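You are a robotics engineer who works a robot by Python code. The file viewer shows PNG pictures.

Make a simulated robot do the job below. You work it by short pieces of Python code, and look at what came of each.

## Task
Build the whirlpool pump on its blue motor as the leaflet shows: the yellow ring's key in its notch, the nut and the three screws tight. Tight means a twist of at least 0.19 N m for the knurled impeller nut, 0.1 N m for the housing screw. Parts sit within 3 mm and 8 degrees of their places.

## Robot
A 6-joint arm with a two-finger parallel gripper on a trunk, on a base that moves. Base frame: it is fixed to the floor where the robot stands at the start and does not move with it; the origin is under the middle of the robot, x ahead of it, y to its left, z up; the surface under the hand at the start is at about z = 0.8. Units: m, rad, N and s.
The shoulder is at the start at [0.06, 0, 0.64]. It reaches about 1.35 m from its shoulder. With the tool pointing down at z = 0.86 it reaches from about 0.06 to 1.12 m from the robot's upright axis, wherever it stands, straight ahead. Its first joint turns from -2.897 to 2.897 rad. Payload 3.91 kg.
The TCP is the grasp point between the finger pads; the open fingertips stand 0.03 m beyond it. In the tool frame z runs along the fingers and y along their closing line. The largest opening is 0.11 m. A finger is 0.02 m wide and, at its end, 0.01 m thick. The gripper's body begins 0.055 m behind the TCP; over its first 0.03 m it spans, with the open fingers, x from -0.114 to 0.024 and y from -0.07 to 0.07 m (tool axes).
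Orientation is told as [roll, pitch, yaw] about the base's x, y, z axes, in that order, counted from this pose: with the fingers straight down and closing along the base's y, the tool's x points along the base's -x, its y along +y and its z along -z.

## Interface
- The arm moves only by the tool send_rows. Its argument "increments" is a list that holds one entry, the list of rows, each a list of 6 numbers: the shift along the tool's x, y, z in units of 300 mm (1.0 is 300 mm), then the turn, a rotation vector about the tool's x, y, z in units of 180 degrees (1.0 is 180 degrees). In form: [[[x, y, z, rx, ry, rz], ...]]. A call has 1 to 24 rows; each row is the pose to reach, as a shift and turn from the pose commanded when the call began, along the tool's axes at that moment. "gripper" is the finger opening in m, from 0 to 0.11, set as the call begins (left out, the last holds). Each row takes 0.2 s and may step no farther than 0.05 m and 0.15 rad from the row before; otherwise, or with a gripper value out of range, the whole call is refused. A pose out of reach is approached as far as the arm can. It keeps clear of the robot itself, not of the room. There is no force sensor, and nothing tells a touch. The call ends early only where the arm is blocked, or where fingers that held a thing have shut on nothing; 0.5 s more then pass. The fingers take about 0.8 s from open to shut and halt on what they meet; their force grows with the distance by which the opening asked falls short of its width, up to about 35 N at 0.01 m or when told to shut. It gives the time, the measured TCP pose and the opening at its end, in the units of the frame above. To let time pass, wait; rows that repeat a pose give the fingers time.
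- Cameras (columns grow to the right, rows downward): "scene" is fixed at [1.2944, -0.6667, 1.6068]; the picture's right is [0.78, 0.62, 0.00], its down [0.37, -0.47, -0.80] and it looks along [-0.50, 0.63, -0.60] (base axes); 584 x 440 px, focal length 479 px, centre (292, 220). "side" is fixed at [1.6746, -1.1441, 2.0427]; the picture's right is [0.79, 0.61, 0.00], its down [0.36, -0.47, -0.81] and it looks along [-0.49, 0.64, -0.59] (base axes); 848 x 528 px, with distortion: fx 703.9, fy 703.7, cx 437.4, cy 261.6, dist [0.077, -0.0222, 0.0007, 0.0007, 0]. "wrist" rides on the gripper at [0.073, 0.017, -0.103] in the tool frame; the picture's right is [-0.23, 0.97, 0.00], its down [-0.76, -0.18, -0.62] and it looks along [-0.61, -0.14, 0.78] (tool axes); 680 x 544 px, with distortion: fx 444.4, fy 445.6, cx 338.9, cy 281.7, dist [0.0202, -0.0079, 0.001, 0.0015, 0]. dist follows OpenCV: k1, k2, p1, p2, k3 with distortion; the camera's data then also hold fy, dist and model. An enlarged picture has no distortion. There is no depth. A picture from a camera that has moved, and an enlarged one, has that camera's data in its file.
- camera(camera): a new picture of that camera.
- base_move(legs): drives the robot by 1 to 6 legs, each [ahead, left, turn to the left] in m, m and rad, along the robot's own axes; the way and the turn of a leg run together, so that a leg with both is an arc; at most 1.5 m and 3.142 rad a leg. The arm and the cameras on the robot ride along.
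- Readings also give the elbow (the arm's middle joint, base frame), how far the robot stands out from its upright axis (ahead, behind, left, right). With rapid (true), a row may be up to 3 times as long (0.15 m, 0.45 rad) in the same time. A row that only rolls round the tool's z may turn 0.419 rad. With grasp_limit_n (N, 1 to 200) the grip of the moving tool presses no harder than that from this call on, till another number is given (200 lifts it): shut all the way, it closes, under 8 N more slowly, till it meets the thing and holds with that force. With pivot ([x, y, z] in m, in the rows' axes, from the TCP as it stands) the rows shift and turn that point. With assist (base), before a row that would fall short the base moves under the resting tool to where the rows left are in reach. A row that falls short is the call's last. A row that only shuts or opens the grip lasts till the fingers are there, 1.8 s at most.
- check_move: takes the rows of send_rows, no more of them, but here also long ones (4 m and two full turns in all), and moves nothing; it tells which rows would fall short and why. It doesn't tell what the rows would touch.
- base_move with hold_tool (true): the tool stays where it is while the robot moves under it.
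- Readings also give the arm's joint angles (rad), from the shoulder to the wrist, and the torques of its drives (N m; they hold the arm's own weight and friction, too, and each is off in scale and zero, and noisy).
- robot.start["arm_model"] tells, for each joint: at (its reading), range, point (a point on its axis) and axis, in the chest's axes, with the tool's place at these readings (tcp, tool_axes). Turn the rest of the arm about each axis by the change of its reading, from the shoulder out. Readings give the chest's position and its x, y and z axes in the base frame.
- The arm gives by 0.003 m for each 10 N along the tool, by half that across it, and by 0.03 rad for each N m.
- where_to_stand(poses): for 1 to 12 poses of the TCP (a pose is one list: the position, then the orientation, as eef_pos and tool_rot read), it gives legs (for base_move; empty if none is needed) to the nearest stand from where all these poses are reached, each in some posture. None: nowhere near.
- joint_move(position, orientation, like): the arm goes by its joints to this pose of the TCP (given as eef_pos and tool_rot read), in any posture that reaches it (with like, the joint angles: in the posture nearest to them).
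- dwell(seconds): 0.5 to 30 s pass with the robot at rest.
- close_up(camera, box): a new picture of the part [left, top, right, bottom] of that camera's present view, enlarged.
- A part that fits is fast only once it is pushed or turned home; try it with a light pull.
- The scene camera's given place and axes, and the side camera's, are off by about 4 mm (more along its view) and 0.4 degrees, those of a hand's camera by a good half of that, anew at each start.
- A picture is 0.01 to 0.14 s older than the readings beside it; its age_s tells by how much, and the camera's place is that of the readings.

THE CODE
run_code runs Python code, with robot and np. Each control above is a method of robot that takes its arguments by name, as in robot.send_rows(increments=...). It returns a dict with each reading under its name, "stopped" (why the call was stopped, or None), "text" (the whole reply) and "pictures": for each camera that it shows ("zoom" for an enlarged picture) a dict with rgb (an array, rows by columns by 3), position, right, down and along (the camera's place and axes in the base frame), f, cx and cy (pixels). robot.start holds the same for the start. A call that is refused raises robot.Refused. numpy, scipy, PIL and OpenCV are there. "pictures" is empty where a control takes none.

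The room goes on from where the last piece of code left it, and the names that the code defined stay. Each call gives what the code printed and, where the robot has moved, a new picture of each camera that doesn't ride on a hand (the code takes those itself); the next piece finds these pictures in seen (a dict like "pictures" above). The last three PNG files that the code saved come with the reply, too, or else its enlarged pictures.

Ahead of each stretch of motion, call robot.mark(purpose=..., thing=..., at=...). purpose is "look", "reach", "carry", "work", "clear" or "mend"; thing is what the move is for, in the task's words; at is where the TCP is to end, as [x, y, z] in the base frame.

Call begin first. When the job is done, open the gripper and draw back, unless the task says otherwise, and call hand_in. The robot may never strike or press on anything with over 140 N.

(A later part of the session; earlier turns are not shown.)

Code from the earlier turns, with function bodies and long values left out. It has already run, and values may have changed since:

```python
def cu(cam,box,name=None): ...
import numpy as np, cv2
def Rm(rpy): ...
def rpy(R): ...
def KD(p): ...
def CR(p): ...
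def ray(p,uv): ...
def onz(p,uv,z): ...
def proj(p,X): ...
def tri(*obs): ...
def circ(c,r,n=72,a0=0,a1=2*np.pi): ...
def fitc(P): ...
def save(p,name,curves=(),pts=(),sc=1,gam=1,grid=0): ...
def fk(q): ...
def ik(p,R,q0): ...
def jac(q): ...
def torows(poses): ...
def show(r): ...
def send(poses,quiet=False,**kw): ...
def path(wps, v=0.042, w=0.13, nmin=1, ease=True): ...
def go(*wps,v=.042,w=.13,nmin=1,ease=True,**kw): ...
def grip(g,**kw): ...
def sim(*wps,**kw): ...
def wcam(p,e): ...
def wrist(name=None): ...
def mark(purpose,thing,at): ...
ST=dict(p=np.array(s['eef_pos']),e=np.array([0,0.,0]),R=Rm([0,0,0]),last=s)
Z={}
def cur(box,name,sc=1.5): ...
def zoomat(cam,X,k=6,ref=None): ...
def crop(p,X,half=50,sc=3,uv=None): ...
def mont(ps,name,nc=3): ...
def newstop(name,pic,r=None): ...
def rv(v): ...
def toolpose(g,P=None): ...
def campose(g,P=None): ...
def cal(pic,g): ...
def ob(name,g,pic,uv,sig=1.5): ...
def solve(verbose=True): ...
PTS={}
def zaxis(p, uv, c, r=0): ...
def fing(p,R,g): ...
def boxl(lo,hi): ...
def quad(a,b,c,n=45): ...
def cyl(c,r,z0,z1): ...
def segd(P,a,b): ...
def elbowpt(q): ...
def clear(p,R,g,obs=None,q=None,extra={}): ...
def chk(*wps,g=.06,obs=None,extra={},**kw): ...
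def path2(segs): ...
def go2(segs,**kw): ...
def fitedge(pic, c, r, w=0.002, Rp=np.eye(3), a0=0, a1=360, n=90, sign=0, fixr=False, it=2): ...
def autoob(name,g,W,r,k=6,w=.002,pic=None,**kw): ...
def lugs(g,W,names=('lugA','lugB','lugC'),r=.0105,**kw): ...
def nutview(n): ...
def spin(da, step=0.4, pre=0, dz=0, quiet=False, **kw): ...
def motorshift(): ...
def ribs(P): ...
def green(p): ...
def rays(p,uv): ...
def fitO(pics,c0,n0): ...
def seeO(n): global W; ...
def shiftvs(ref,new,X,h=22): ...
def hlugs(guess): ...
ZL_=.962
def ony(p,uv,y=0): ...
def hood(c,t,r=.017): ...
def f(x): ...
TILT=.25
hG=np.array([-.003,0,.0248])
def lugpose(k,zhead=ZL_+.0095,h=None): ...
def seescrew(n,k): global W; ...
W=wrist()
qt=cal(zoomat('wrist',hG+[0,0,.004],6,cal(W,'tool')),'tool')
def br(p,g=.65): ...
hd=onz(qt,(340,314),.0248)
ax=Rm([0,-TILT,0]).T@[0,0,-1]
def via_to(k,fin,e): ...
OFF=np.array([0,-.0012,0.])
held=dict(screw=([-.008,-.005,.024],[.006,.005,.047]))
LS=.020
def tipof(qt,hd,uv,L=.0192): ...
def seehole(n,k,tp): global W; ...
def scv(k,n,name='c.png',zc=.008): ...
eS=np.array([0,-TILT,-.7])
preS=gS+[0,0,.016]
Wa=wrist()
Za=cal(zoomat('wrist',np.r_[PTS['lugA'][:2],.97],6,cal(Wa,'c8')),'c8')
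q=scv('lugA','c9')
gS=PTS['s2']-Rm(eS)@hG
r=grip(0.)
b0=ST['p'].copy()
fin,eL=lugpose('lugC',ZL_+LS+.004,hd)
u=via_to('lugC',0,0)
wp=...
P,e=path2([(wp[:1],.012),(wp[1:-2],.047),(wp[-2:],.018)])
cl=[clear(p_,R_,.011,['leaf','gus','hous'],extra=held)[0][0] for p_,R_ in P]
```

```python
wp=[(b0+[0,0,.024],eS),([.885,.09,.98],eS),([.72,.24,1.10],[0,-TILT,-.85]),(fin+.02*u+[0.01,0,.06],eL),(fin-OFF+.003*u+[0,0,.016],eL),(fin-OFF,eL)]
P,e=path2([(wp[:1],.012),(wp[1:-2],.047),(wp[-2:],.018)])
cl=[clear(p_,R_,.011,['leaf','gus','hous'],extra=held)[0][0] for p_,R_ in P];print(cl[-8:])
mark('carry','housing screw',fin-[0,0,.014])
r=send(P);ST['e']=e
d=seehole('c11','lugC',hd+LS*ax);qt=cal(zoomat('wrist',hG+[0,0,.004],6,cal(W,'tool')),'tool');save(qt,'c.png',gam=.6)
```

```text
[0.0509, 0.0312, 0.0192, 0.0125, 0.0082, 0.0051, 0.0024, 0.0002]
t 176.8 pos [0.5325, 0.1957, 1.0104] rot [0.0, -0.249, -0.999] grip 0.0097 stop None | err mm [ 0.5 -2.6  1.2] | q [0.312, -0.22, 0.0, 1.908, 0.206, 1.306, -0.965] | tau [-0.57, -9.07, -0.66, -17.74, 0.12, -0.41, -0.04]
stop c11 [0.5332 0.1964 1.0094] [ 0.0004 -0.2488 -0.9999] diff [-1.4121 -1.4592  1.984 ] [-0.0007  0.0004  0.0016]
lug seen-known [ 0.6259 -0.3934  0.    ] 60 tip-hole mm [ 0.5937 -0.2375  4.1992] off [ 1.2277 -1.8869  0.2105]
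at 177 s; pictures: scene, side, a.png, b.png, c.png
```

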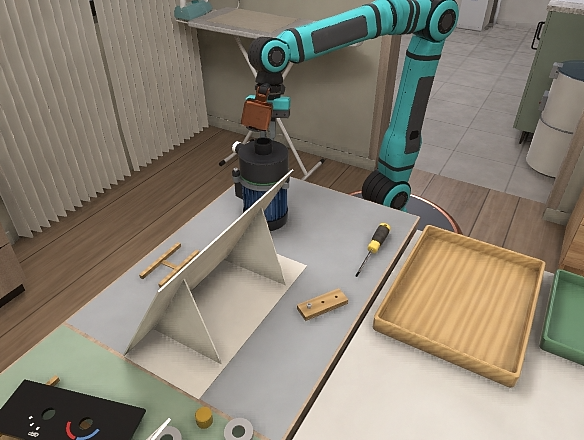

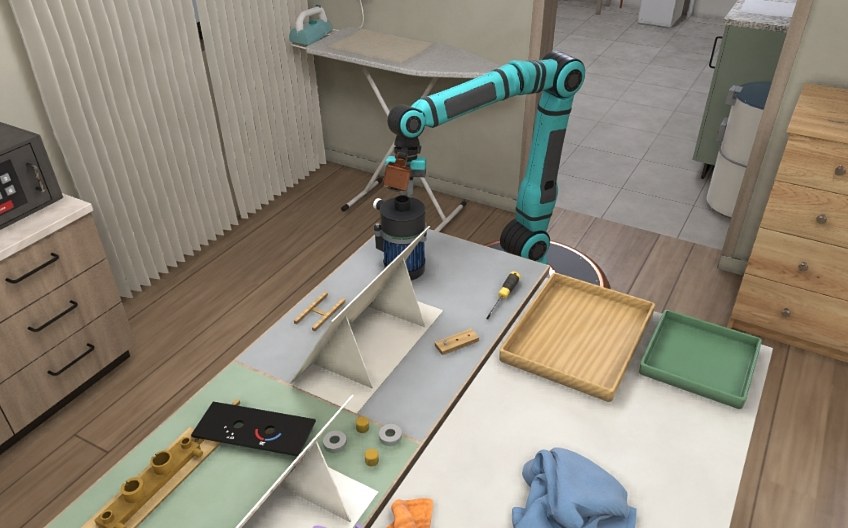

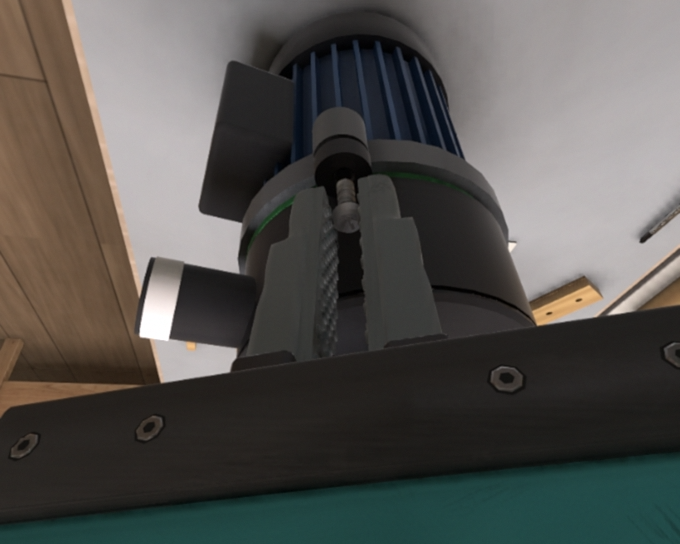

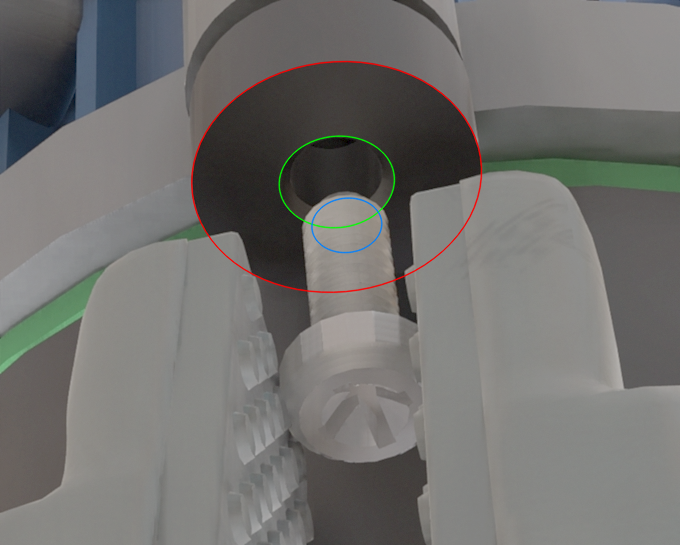

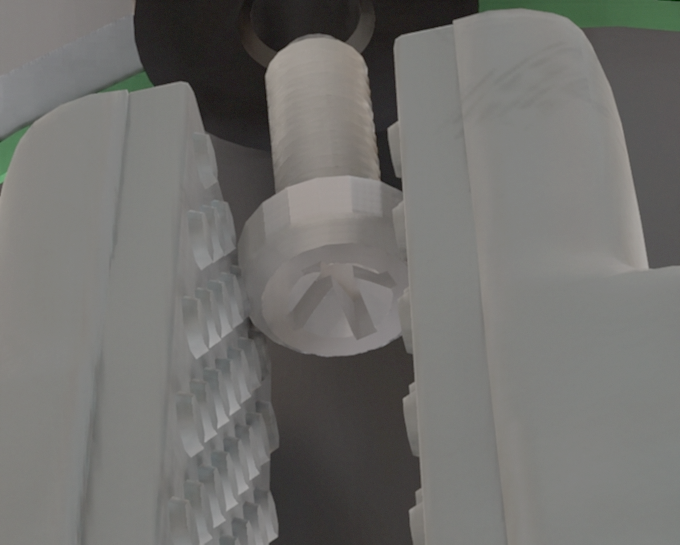

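```python
b=ST['p']+[-.0002,0,0]
r=go((b-[0,0,.002],eL),(b-[0,0,.0138],eL),v=.003)
d=seehole('c12','lugC',hd+LS*ax)
```

```text
t 178.2 pos [0.5317, 0.1961, 0.9966] rot [0.0, -0.249, -0.999] grip 0.0097 stop None | err mm [-0.1 -2.2  1.2] | q [0.314, -0.218, 0.0, 1.934, 0.209, 1.279, -0.972] | tau [0.54, -9.71, -0.86, -17.34, -0.02, -0.14, -0.1]
stop c12 [0.5316 0.1959 0.996 ] [ 0.0004 -0.2489 -0.9992] diff [0.1646 0.3015 1.1705] [-0.0006  0.0005  0.0003]
lug seen-known [ 0.0133 -1.8124  0.    ] 33 tip-hole mm [-0.376   0.7016 -9.1934] off [-0.1606 -2.3672  0.6172]
at 178 s; pictures: scene, side, a.png, b.png
```

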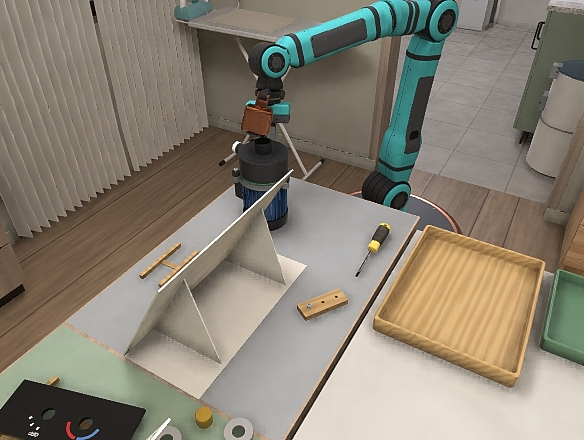

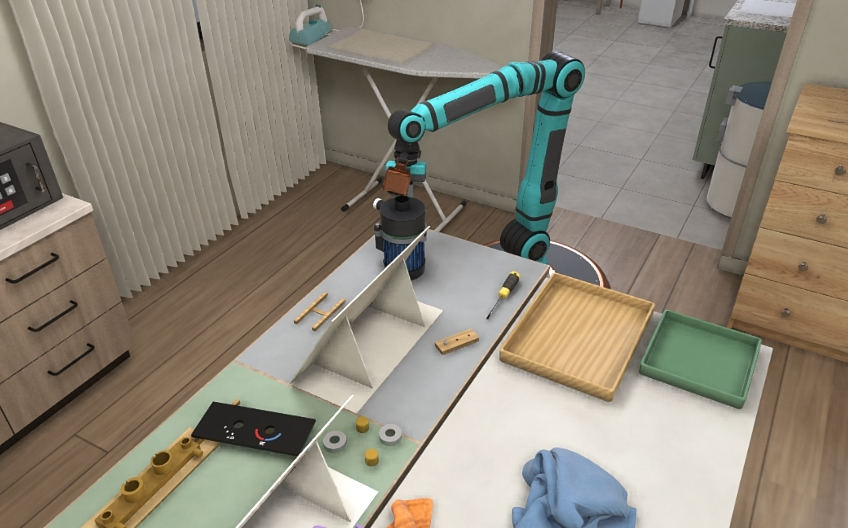

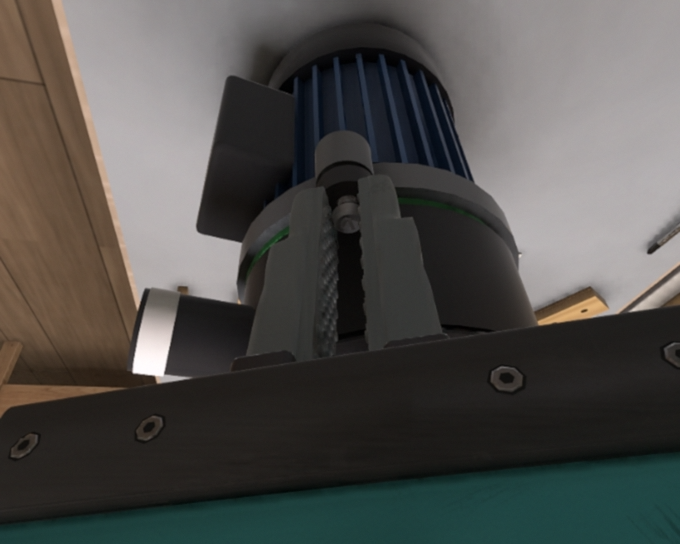

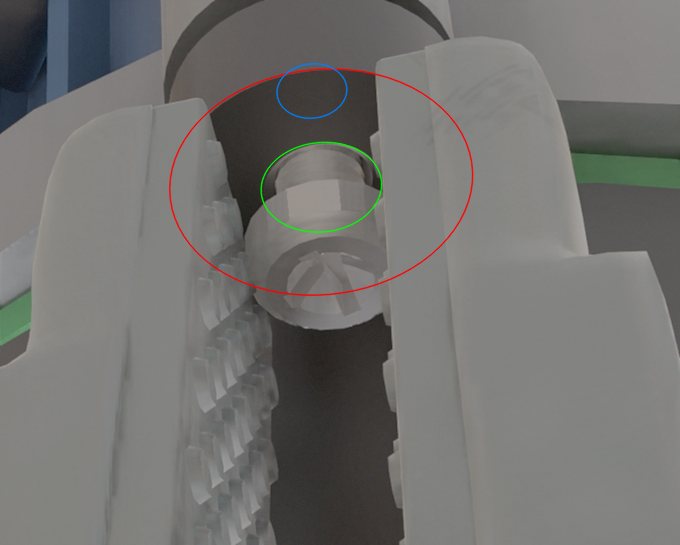

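```python
b0=ST['p'].copy();u=via_to('lugC',0,0);PTS['s1']=2*PTS['s2']-PTS['s3'];PTS['s1'][2]=.823
eS=np.array([0,-TILT,-1.5]);gS=PTS['s1']-Rm(eS)@hG;preS=gS+[0,0,.016]
wp=[(b0+.004*u+[0,0,.025],eL),(b0+.015*u+[0,0,.07],eL),([.72,.24,1.09],[0,-TILT,-1.2]),([.88,.08,.97],eS),(preS-OFF+[0,0.003,.03],eS),(preS-OFF,eS)]
P=chk(*wp,(gS,eS),g=.022,v=.015,obs=['leaf','gus'])
P,e=path2([(wp[:1],.013),(wp[1:-1],.047),(wp[-1:],.016)])
cl=[clear(p_,R_,.022,['leaf','gus','hous'])[0][0] for p_,R_ in P];print(cl)
assert min(cl[3:])>.015
mark('clear','housing screw',wp[1][0])
r=send([(b0,ST['R'])]+P[:3],gripper=.022,quiet=True);Wa=wrist();newstop('c13',Wa)
Zc=cal(zoomat('wrist',np.r_[PTS['lugC'][:2],.97],6,cal(Wa,'c13')),'c13')
mark('reach','housing screw',gS)
r=send(P[3:]);ST['e']=e
seescrew('c14','s1');save(Zc,'c.png',gam=.65)
```

```text
52 rows; qmin [-0.42 -0.34  0.    1.63 -0.08  0.95 -0.97] qmax [0.34 0.25 0.   1.92 0.21 1.42 0.32] clear [(0.0508, 'body', 'gus', 51), (0.0522, 'body', 'gus', 50), (0.0547, 'body', 'gus', 49)]
[0.0055, 0.0079, 0.0306, 0.0411, 0.048, 0.0635, 0.0905, 0.1184, 0.0985, 0.081, 0.0753, 0.0812, 0.087, 0.0821, 0.0781, 0.0734, 0.0614, 0.0579, 0.0545]
stop c13 [0.5242 0.2086 1.063 ] [ 0.0024 -0.2495 -0.9999] diff [-0.0452  0.1352  0.2827] [0.0004 0.0012 0.0017]
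t 184.2 pos [0.875, -0.0619, 0.8598] rot [0.001, -0.252, -1.497] grip 0.0217 stop None | err mm [-1.2  0.1 -2.5] | q [-0.332, 0.236, 0.0, 1.684, -0.065, 0.972, 0.246] | tau [-0.08, -29.96, -0.71, -17.42, -0.17, -0.53, -0.07]
stop c14 [ 0.8754 -0.0617  0.8598] [-0.0007 -0.2508 -1.4964] diff [-0.8969 -0.4035  0.03  ] [-0.0021 -0.0035 -0.0003]
off [-0.0008  0.0003 -0.0025] in tool [-0.0011  0.0007  0.0383]
at 184 s; pictures: scene, side, a.png, b.png, c.png
```

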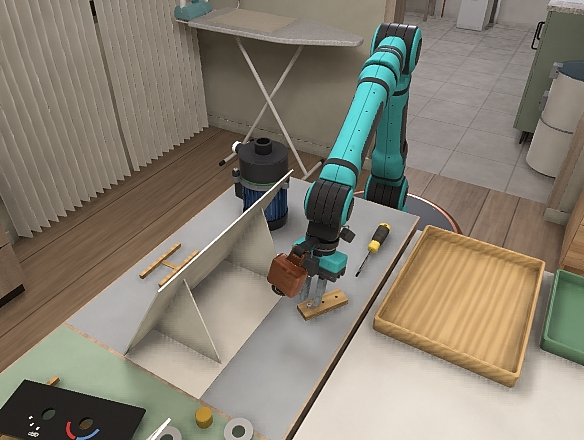

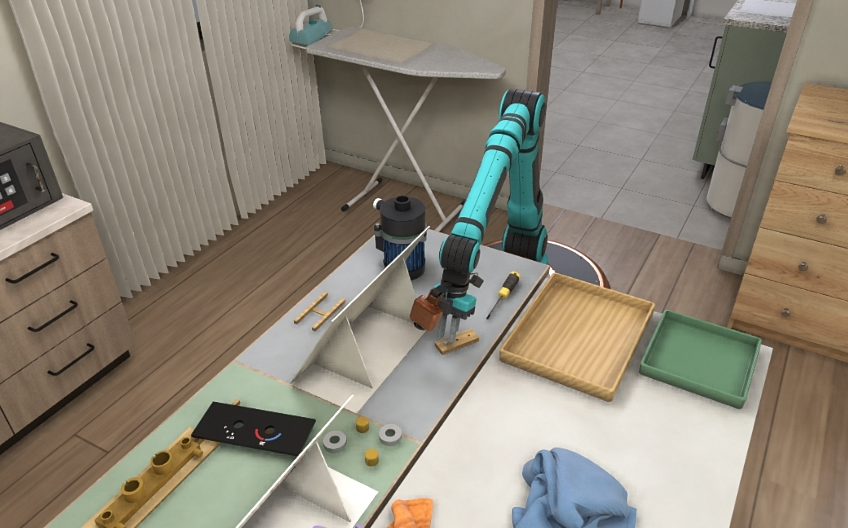

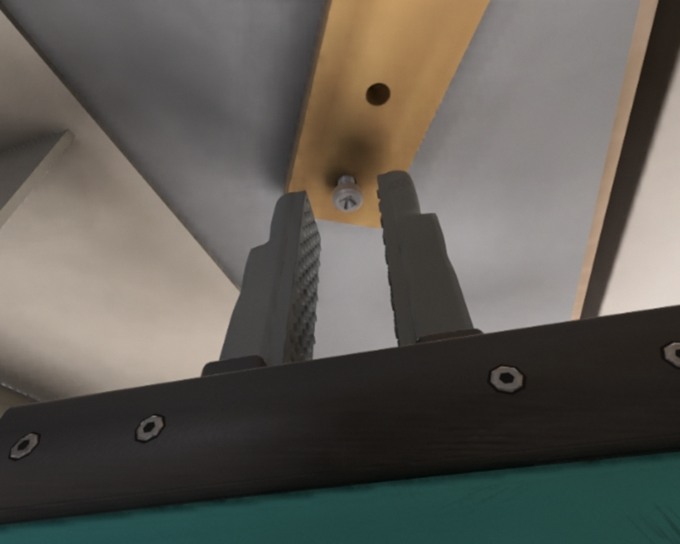

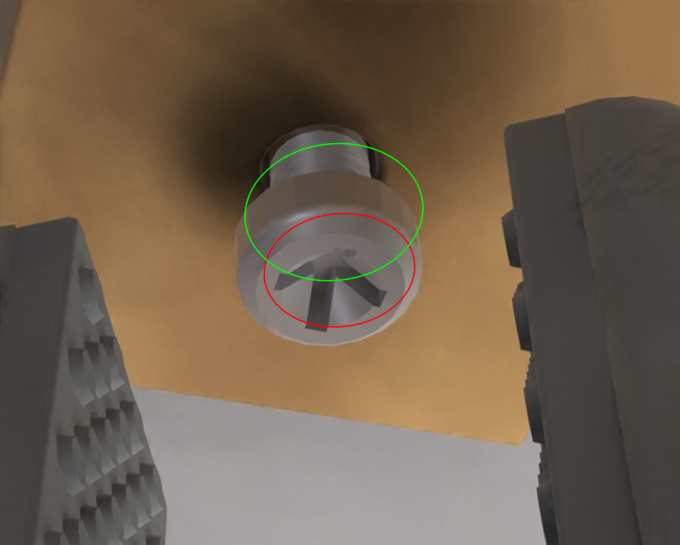

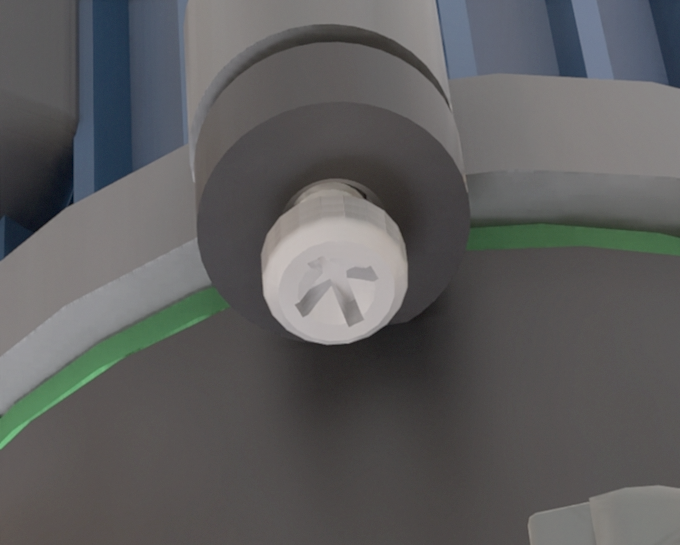

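```python
X=onz(cal(Z['c14'],'c14'),(330,290),.823);print(X-PTS['s1']);PTS['s1']=(X+PTS['s1'])/2
gS=PTS['s1']-Rm(eS)@hG
r=go((gS-[-.0003,-.0006,-.0003],eS),v=.007)
seescrew('c15','s1')
```

```text
[-0.0007 -0.0013  0.    ]
t 185.4 pos [0.8776, -0.0662, 0.8452] rot [0.001, -0.252, -1.497] grip 0.0216 stop None | err mm [ 1.4 -2.9 -1.4] | q [-0.333, 0.248, 0.0, 1.693, -0.066, 0.951, 0.251] | tau [-0.77, -28.89, -0.72, -16.86, -0.21, -0.5, -0.06]
stop c15 [ 0.878  -0.0656  0.8454] [ 0.0006 -0.2511 -1.4972] diff [-0.8095 -1.1838 -0.4798] [-0.0017 -0.0009  0.0007]
off [ 0.0018 -0.0024 -0.0011] in tool [-0.0013 -0.0021  0.0235]
at 185 s; pictures: scene, side, a.png, b.png
```

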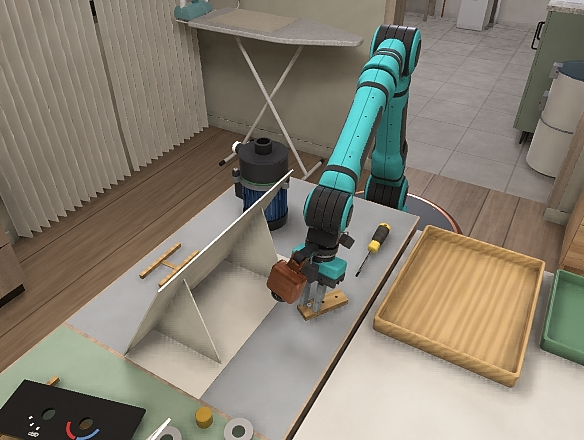

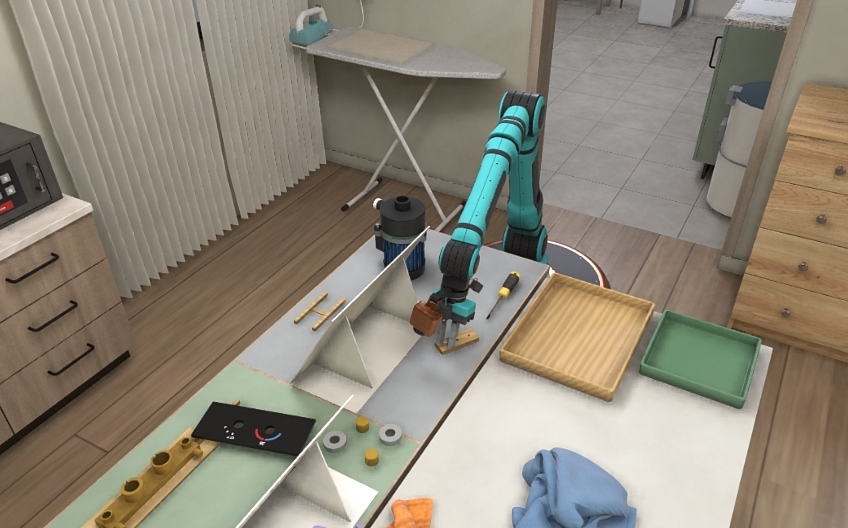

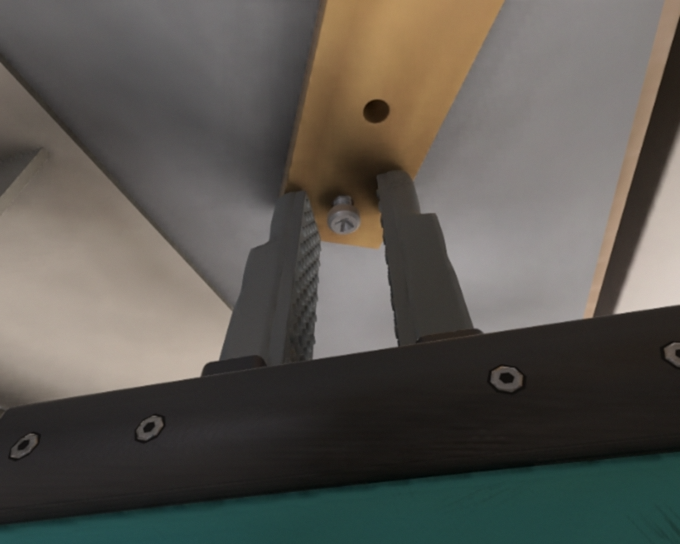

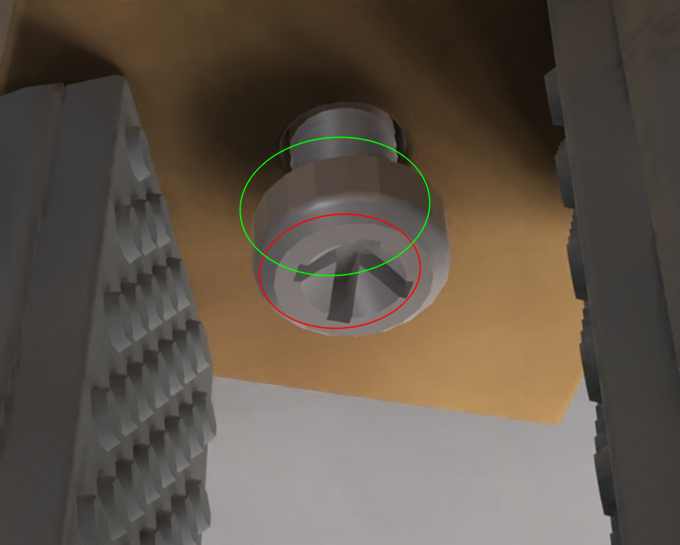

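```python
b0=ST['p']+ST['R']@[.0012,-.001,-.0007]
fin,eL=lugpose('lugB',ZL_+LS+.004,hd);u=via_to('lugB',0,0)
wp=[(b0+[0,0,.024],eS),([.875,.09,.95],[0,-TILT,-1.7]),([.80,.2,1.07],[0,-TILT,-2.6]),(fin+.025*u+[0,.015,.06],eL+[0,0,.03]),(fin-OFF+.003*u+[0,0,.016],eL),(fin-OFF,eL)]
P=chk(*wp,g=.011,v=.015,obs=['leaf','gus'],extra=held)
assert min(clear(p_,R_,.011,['leaf','gus'])[0][0] for p_,R_ in P)>.025
r=go((b0,eS),quiet=True);r=grip(0.)
P,e=path2([(wp[:1],.012),(wp[1:-2],.047),(wp[-2:],.018)])
cl=[clear(p_,R_,.011,['hous'],extra=held)[0][0] for p_,R_ in P];print(cl[-9:])
assert .008<r['grip_width']<.012 and min(cl)>-.001
mark('carry','housing screw',fin-[0,0,.014])
r=send(P);ST['e']=e
d=seehole('c16','lugB',hd+LS*ax);qt=cal(zoomat('wrist',hG+[0,0,.004],6,cal(W,'tool')),'tool');q=scv('lugB','c16');mont([br(qt),br(q)],'c.png')
```

```text
41 rows; qmin [-0.46 -0.19  0.    1.66 -0.25  0.97  0.25] qmax [-0.12  0.25  0.    1.84 -0.06  1.58  1.71] clear [(0.0383, 'brown', 'leaf', 18), (0.0429, 'brown', 'leaf', 17), (0.0438, 'brown', 'leaf', 19)]
t 187.7 pos [0.8751, -0.0636, 0.8461] rot [-0.004, -0.249, -1.499] grip 0.0098 stop None | err mm [ 0.  -1.6 -0.9] | q [-0.332, 0.246, 0.0, 1.695, -0.068, 0.956, 0.248] | tau [0.14, -30.65, -0.71, -17.31, -0.2, -0.43, -0.11]
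[0.1209, 0.0967, 0.0624, 0.0279, 0.02, 0.0109, 0.0048, 0.0011, -0.0]
t 193.5 pos [0.6589, 0.123, 1.0093] rot [-0.001, -0.252, 3.104] grip 0.0098 stop None | err mm [ 0.1 -2.6  0.1] | q [-0.119, -0.068, 0.0, 1.768, -0.25, 1.473, 1.712] | tau [-0.65, -15.45, -0.63, -17.81, -0.55, -0.03, -0.04]
stop c16 [0.6589 0.1237 1.0088] [-0.001  -0.2514  3.105 ] diff [-0.0961 -1.4058  0.948 ] [ 0.0001  0.0012 -0.0021]
lug seen-known [ 0.6773 -0.0545  0.    ] 57 tip-hole mm [-0.564  -0.5913  3.6416] off [ 0.1717 -1.8856 -0.3716]
at 193 s; pictures: scene, side, a.png, b.png, c.png
```

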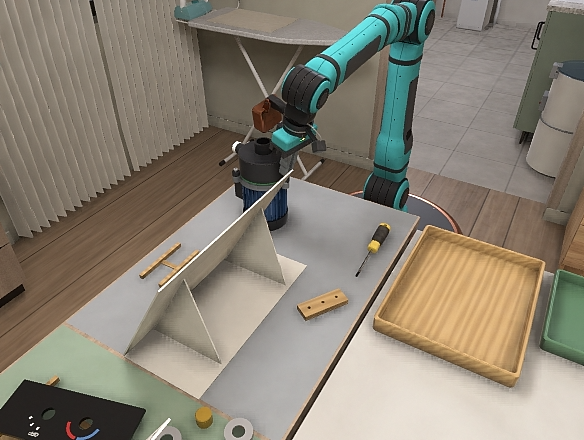

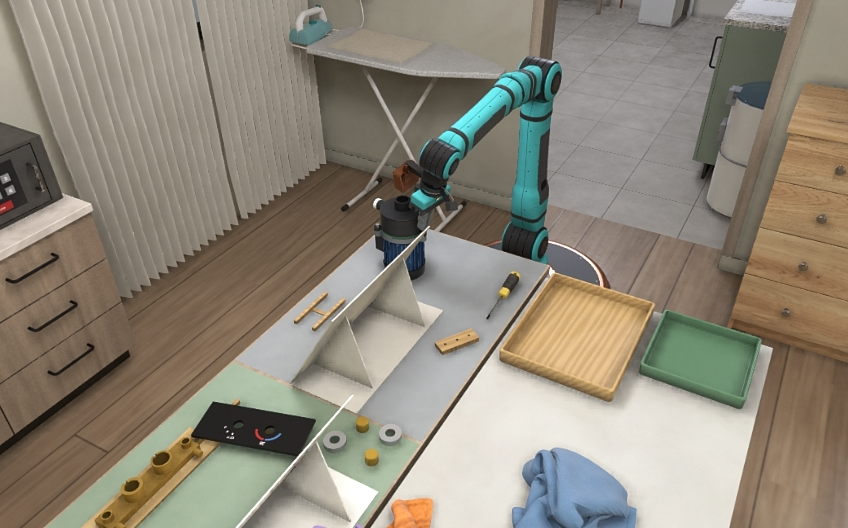

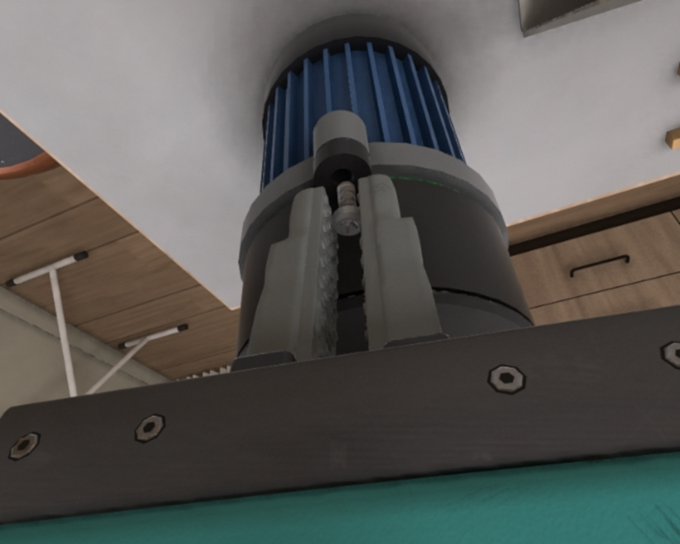

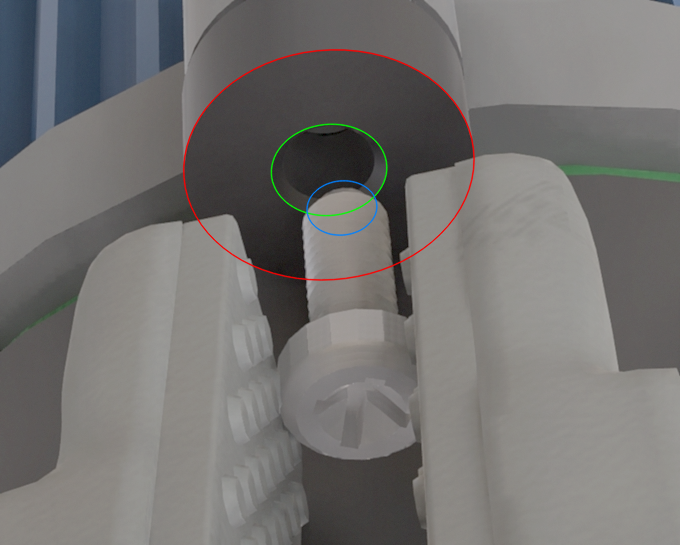

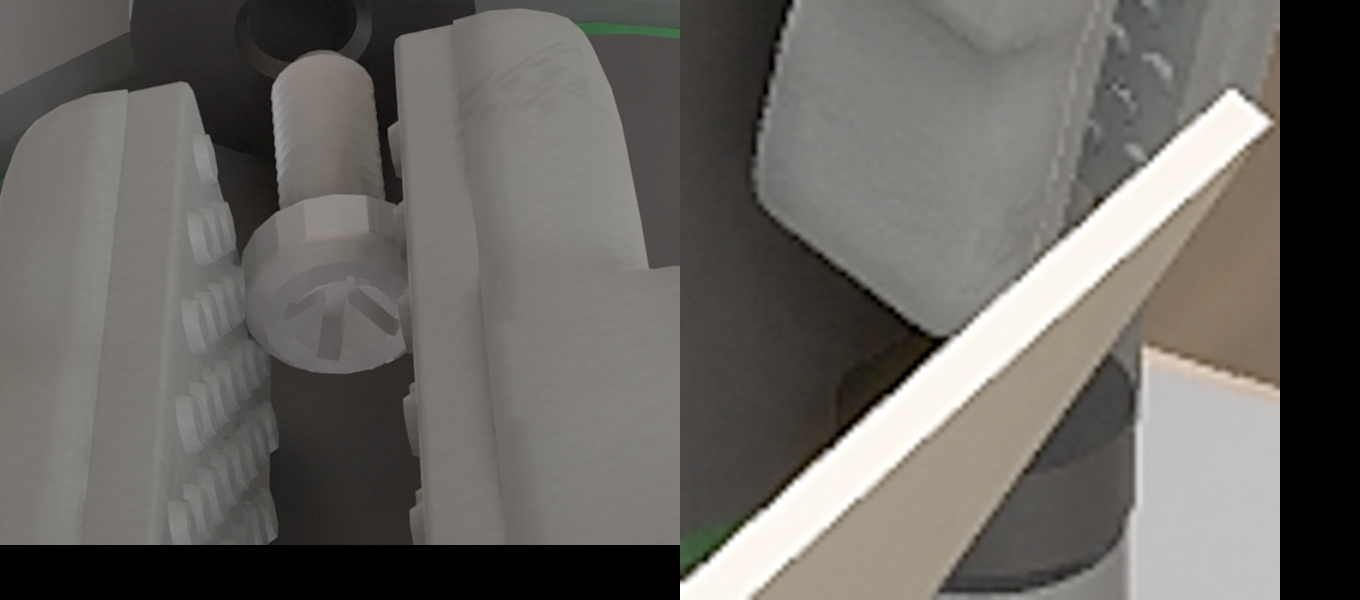

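```python
b=ST['p']+[.0005,.0006,0]
r=go((b-[0,0,.002],eL),(b-[0,0,.0138],eL),v=.003)
d=seehole('c17','lugB',hd+LS*ax)
Z['sc_sd']=zoomat('scene',[.885,.19,.81]);Z['sd_sd']=zoomat('side',[.885,.19,.81])
save(Z['sc_sd'],'a.png',sc=2);save(Z['c1tip'],'c.png',gam=.6)
```

```text
t 195.0 pos [0.6592, 0.125, 0.995] rot [-0.001, -0.252, 3.104] grip 0.0098 stop None | err mm [-0.1 -1.2 -0.4] | q [-0.12, -0.07, 0.0, 1.794, -0.251, 1.449, 1.721] | tau [-0.24, -16.35, -0.65, -16.99, -0.4, 0.29, -0.1]
stop c17 [0.6596 0.1253 0.9953] [-0.0017 -0.2514  3.1055] diff [-0.8793 -0.6727 -0.5884] [-0.0013  0.0012 -0.0026]
lug seen-known [0.251  0.5978 0.    ] 35 tip-hole mm [ 0.5523  0.4184 -9.8894] off [ 0.3634 -0.8522 -0.1034]
at 195 s; pictures: scene, side, b.png, a.png, c.png
```

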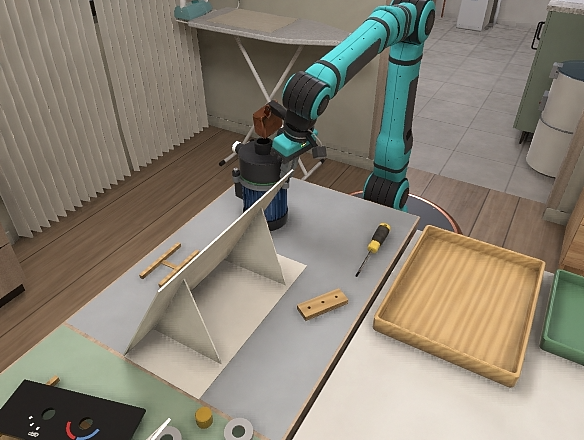

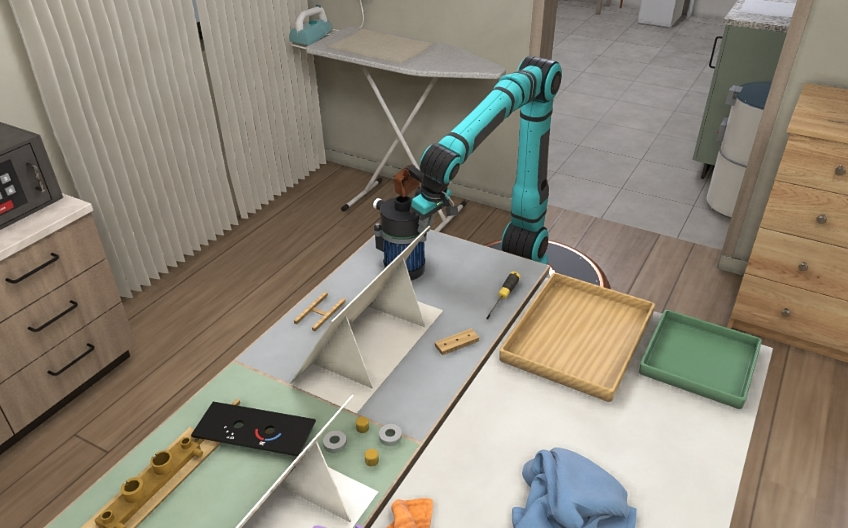

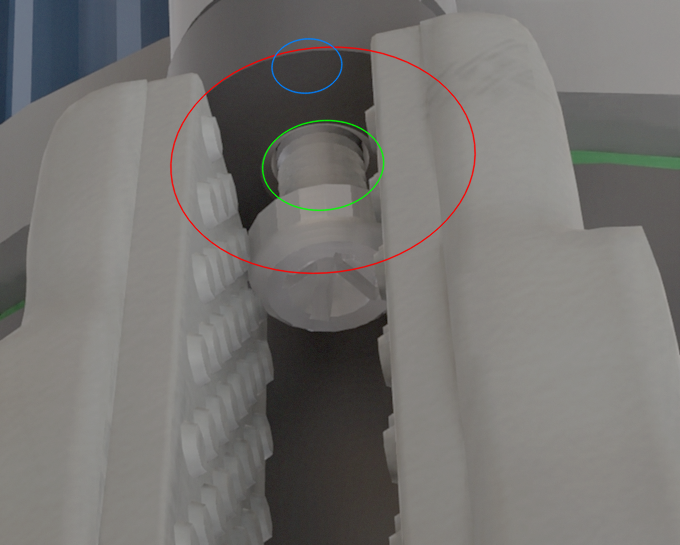

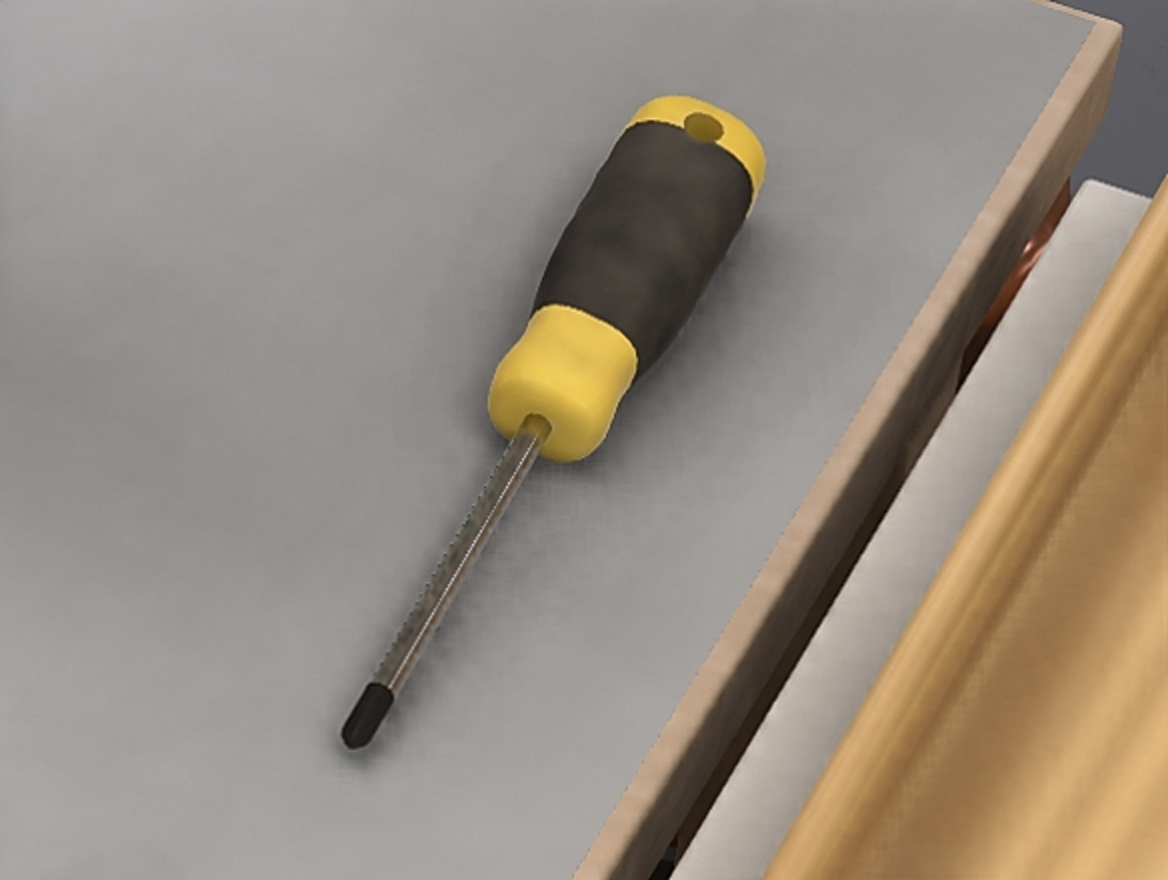

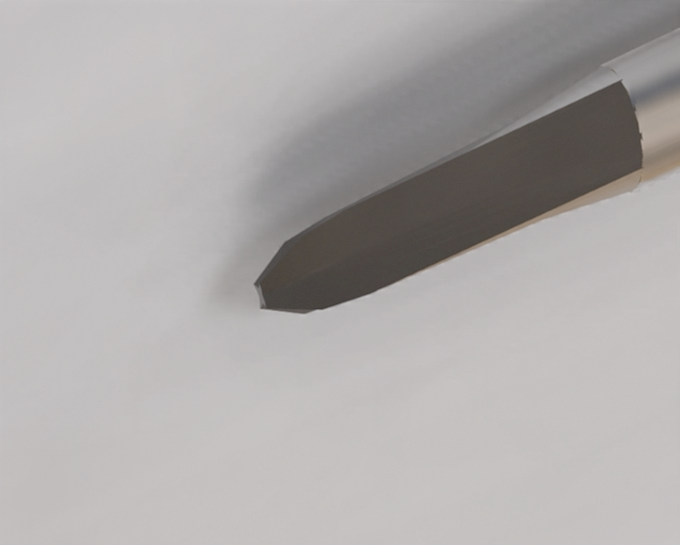

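```python
qs=cal(Z['sc_sd'],'sc');q0=cal(Z['w0_hous'],'w0');q16=cal(Z['b16sd'],'b16');q14=cal(Z['b14sd'],'b14')
TIP,e_=tri((cal(Z['b0_tip'],'b0'),(420,260)),(cal(Z['c1tip'],'c1'),(258,296)),(qs,(353/2,747/2)));print(TIP,e_)
def planeN(q,a,b):
    n=np.cross(ray(q,a)[1],ray(q,b)[1]);return n/np.linalg.norm(n)
Ns=np.array([planeN(qs,(353/2,747/2),(537/2,428/2)),planeN(q0,(48,517),(241,466)),planeN(q16,(433,525),(498,376))])
D=np.linalg.svd(Ns)[2][-1];D*=np.sign(D[1]);print(D,np.degrees(np.arctan2(D[1],D[0])),np.degrees(np.arcsin(D[2])))
def along(q,uv):
    o,d=ray(q,uv);t=np.linalg.lstsq(np.c_[D,-d],o-TIP,rcond=None)[0];return round(t[0],4),round(np.linalg.norm(TIP+t[0]*D-o-t[1]*d),4)
print('front',along(qs,(537/2,428/2)),'butt',along(q0,(461,405)),'w0 sides',[along(q0,u) for u in[(345,398),(365,467),(415,377),(432,447),(250,432),(262,486)]])
print('b16 sides',[along(q16,u) for u in[(505,190),(660,205),(570,12),(463,335),(573,350)]],'scene',[along(qs,np.array(u)/2) for u in[(570,225),(715,280),(630,122),(765,180)]])
n1=np.cross(D,[0,0,1]);n1/=np.linalg.norm(n1);n2=np.cross(n1,D);t=np.linspace(0,2*np.pi,50)
cv=[TIP+s_*D+r_*(np.outer(np.cos(t),n1)+np.outer(np.sin(t),n2)) for s_,r_ in((.1,.003),(.105,.012),(.16,.016),(.195,.015))]+[np.array([TIP,TIP+.205*D])]
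save(q0,'a.png',cv);save(qs,'b.png',cv,gam=.7);save(cal(Z['sd_sd'],'sd'),'c.png',cv,gam=.7)
print(TIP+.205*D)
```

```text
[0.9011 0.0812 0.8047] [0.0005272569177133538, 6.333557289282818e-05, 0.0005717415474620081]
[-0.1799  0.9811  0.0705] 100.39224472292267 4.0431720323525795
front (np.float64(0.1006), np.float64(0.0007)) butt (np.float64(0.2061), np.float64(0.0005)) w0 sides [(np.float64(0.1575), np.float64(0.0173)), (np.float64(0.1576), np.float64(0.0164)), (np.float64(0.1902), np.float64(0.0176)), (np.float64(0.1889), np.float64(0.0156)), (np.float64(0.1105), np.float64(0.0142)), (np.float64(0.109), np.float64(0.0123))]
b16 sides [(np.float64(0.1504), np.float64(0.0165)), (np.float64(0.1545), np.float64(0.0163)), (np.float64(0.1896), np.float64(0.0171)), (np.float64(0.1083), np.float64(0.013)), (np.float64(0.1135), np.float64(0.0143))] scene [(np.float64(0.1578), np.float64(0.0147)), (np.float64(0.1647), np.float64(0.0179)), (np.float64(0.1951), np.float64(0.0149)), (np.float64(0.1997), np.float64(0.0168))]
[0.8642 0.2824 0.8191]
at 195 s; pictures: a.png, b.png, c.png
```

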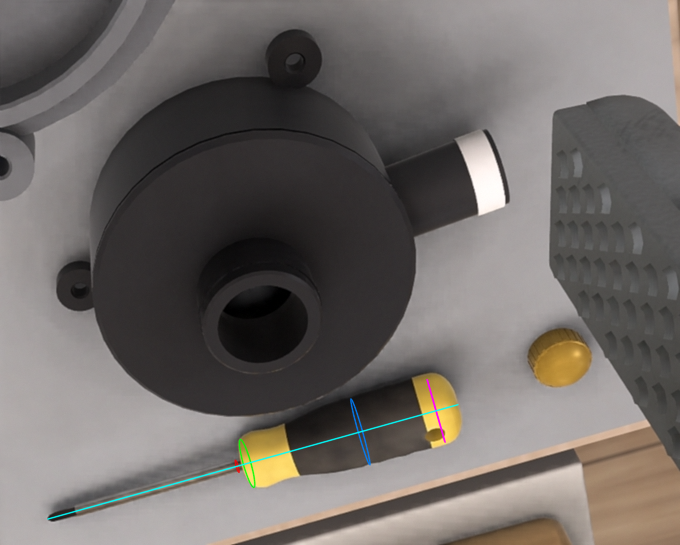

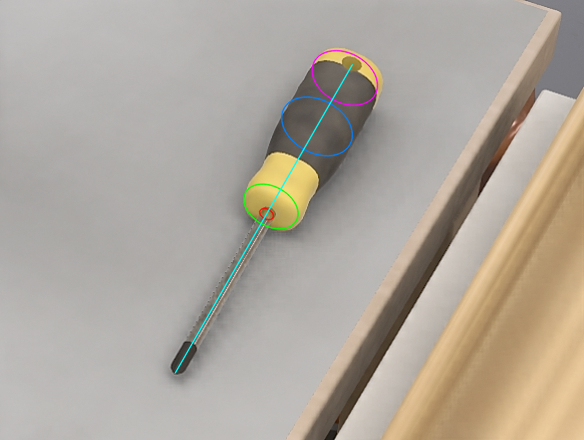

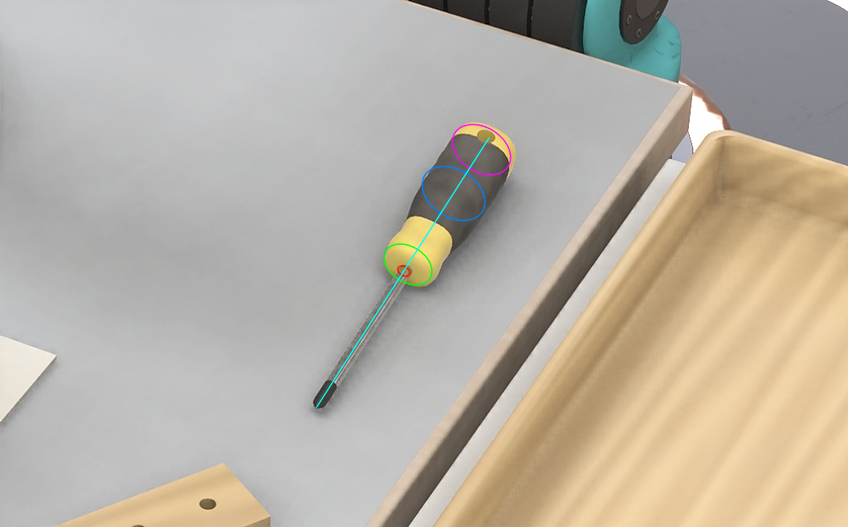

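```python
sG=.166;GP=TIP+sG*D;phi=np.radians(50);yawD=np.arctan2(D[1],D[0])-np.pi
eD=np.array([0,-phi,yawD]);RD=Rm(eD);hP=np.array([0,0,.019]);gD=GP-RD@hP;preD=gD+[0,0,.038]
print(gD,'tip corner z',(gD+RD@[.0105,0,.0303])[2],clear(gD,RD,.056))
b0=ST['p'].copy();u=via_to('lugB',0,0)
wp=[(b0+.004*u+[0,0,.025],eL),(b0+.02*u+[0,.01,.07],eL),([.80,.24,1.03],[0,-.5,-2.2]),(preD-OFF+[0,0,.03],eD),(preD-OFF,eD)]
P=chk(*wp,(gD,eD),g=.056,v=.02,obs=['leaf','gus'])
P,e=path2([(wp[:1],.013),(wp[1:-1],.047),(wp[-1:],.016)])
print([clear(p_,R_,.03,['hous'])[0][0] for p_,R_ in P]);print(robot.check_move(increments=[torows(P+[(gD,RD)])])['text'])
```

```text
[0.8686 0.2584 0.8286] tip corner z 0.8010910919289315 [(0.0144, 'cam', 'table'), (0.0428, 'body', 'table'), (0.0792, 'dark', 'table')]
26 rows; qmin [-0.64 -0.44  0.    1.68 -1.03  0.36  0.92] qmax [-0.12 -0.07  0.    2.5  -0.25  1.58  1.72] clear [(0.0144, 'cam', 'table', 25), (0.0223, 'cam', 'table', 24), (0.0371, 'cam', 'table', 23)]
[0.0055, 0.008, 0.0313, 0.0571, 0.0764, 0.0938, 0.1092, 0.1202, 0.1257, 0.13, 0.136, 0.1425, 0.1493, 0.1571, 0.1661, 0.1486, 0.1162, 0.0824, 0.0674, 0.0524]
every row is in reach
at 195 s; pictures: scene, side
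```

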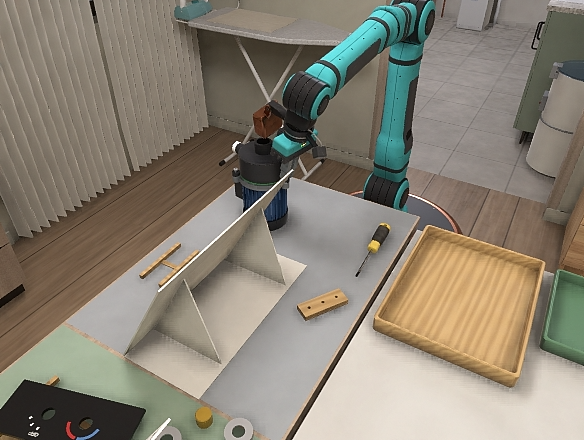

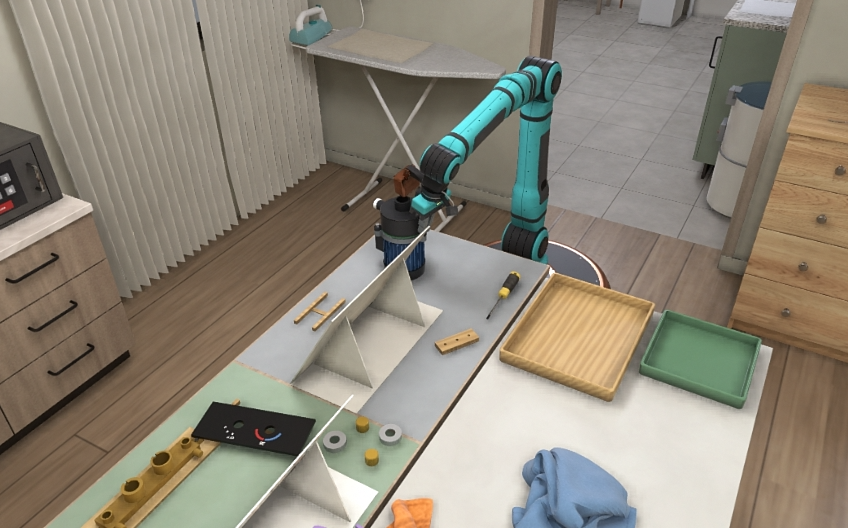

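```python
mark('clear','housing screw',wp[1][0])
r=send([(b0,ST['R'])]+P[:3],gripper=.022,quiet=True);Wa=wrist();newstop('c18',Wa)
Zb=cal(zoomat('wrist',np.r_[PTS['lugB'][:2],.97],6,cal(Wa,'c18')),'c18')
mark('reach','screwdriver',gD)
r=send(P[3:],gripper=.058,grasp_limit_n=200);ST['e']=e
W=wrist();newstop('d1',W);save(cal(W,'d1'),'a.png',cv,sc=1.5);save(Zb,'c.png',gam=.65);print(toolpose('d1')[0]-ST['p'])
```

```text
stop c18 [0.6789 0.1341 1.0638] [ 0.0011 -0.2511  3.1041] diff [-2.0605 -0.8567  1.0357] [ 0.0003  0.0018 -0.0003]
t 200.5 pos [0.8703, 0.2562, 0.8681] rot [0.001, -0.87, -1.388] grip 0.0577 stop None | err mm [ 1.7 -3.4  1.5] | q [-0.625, -0.414, 0.0, 2.442, -0.836, 0.41, 1.056] | tau [-0.8, 0.65, -0.7, -17.34, -0.48, -0.66, -0.11]
stop d1 [0.87   0.2577 0.8678] [ 0.0021 -0.8696 -1.3886] diff [ 0.5785 -3.0273  0.5578] [-0.0011  0.0012 -0.0004]
[ 0.0014 -0.0019  0.0012]
at 200 s; pictures: scene, side, a.png, c.png
```

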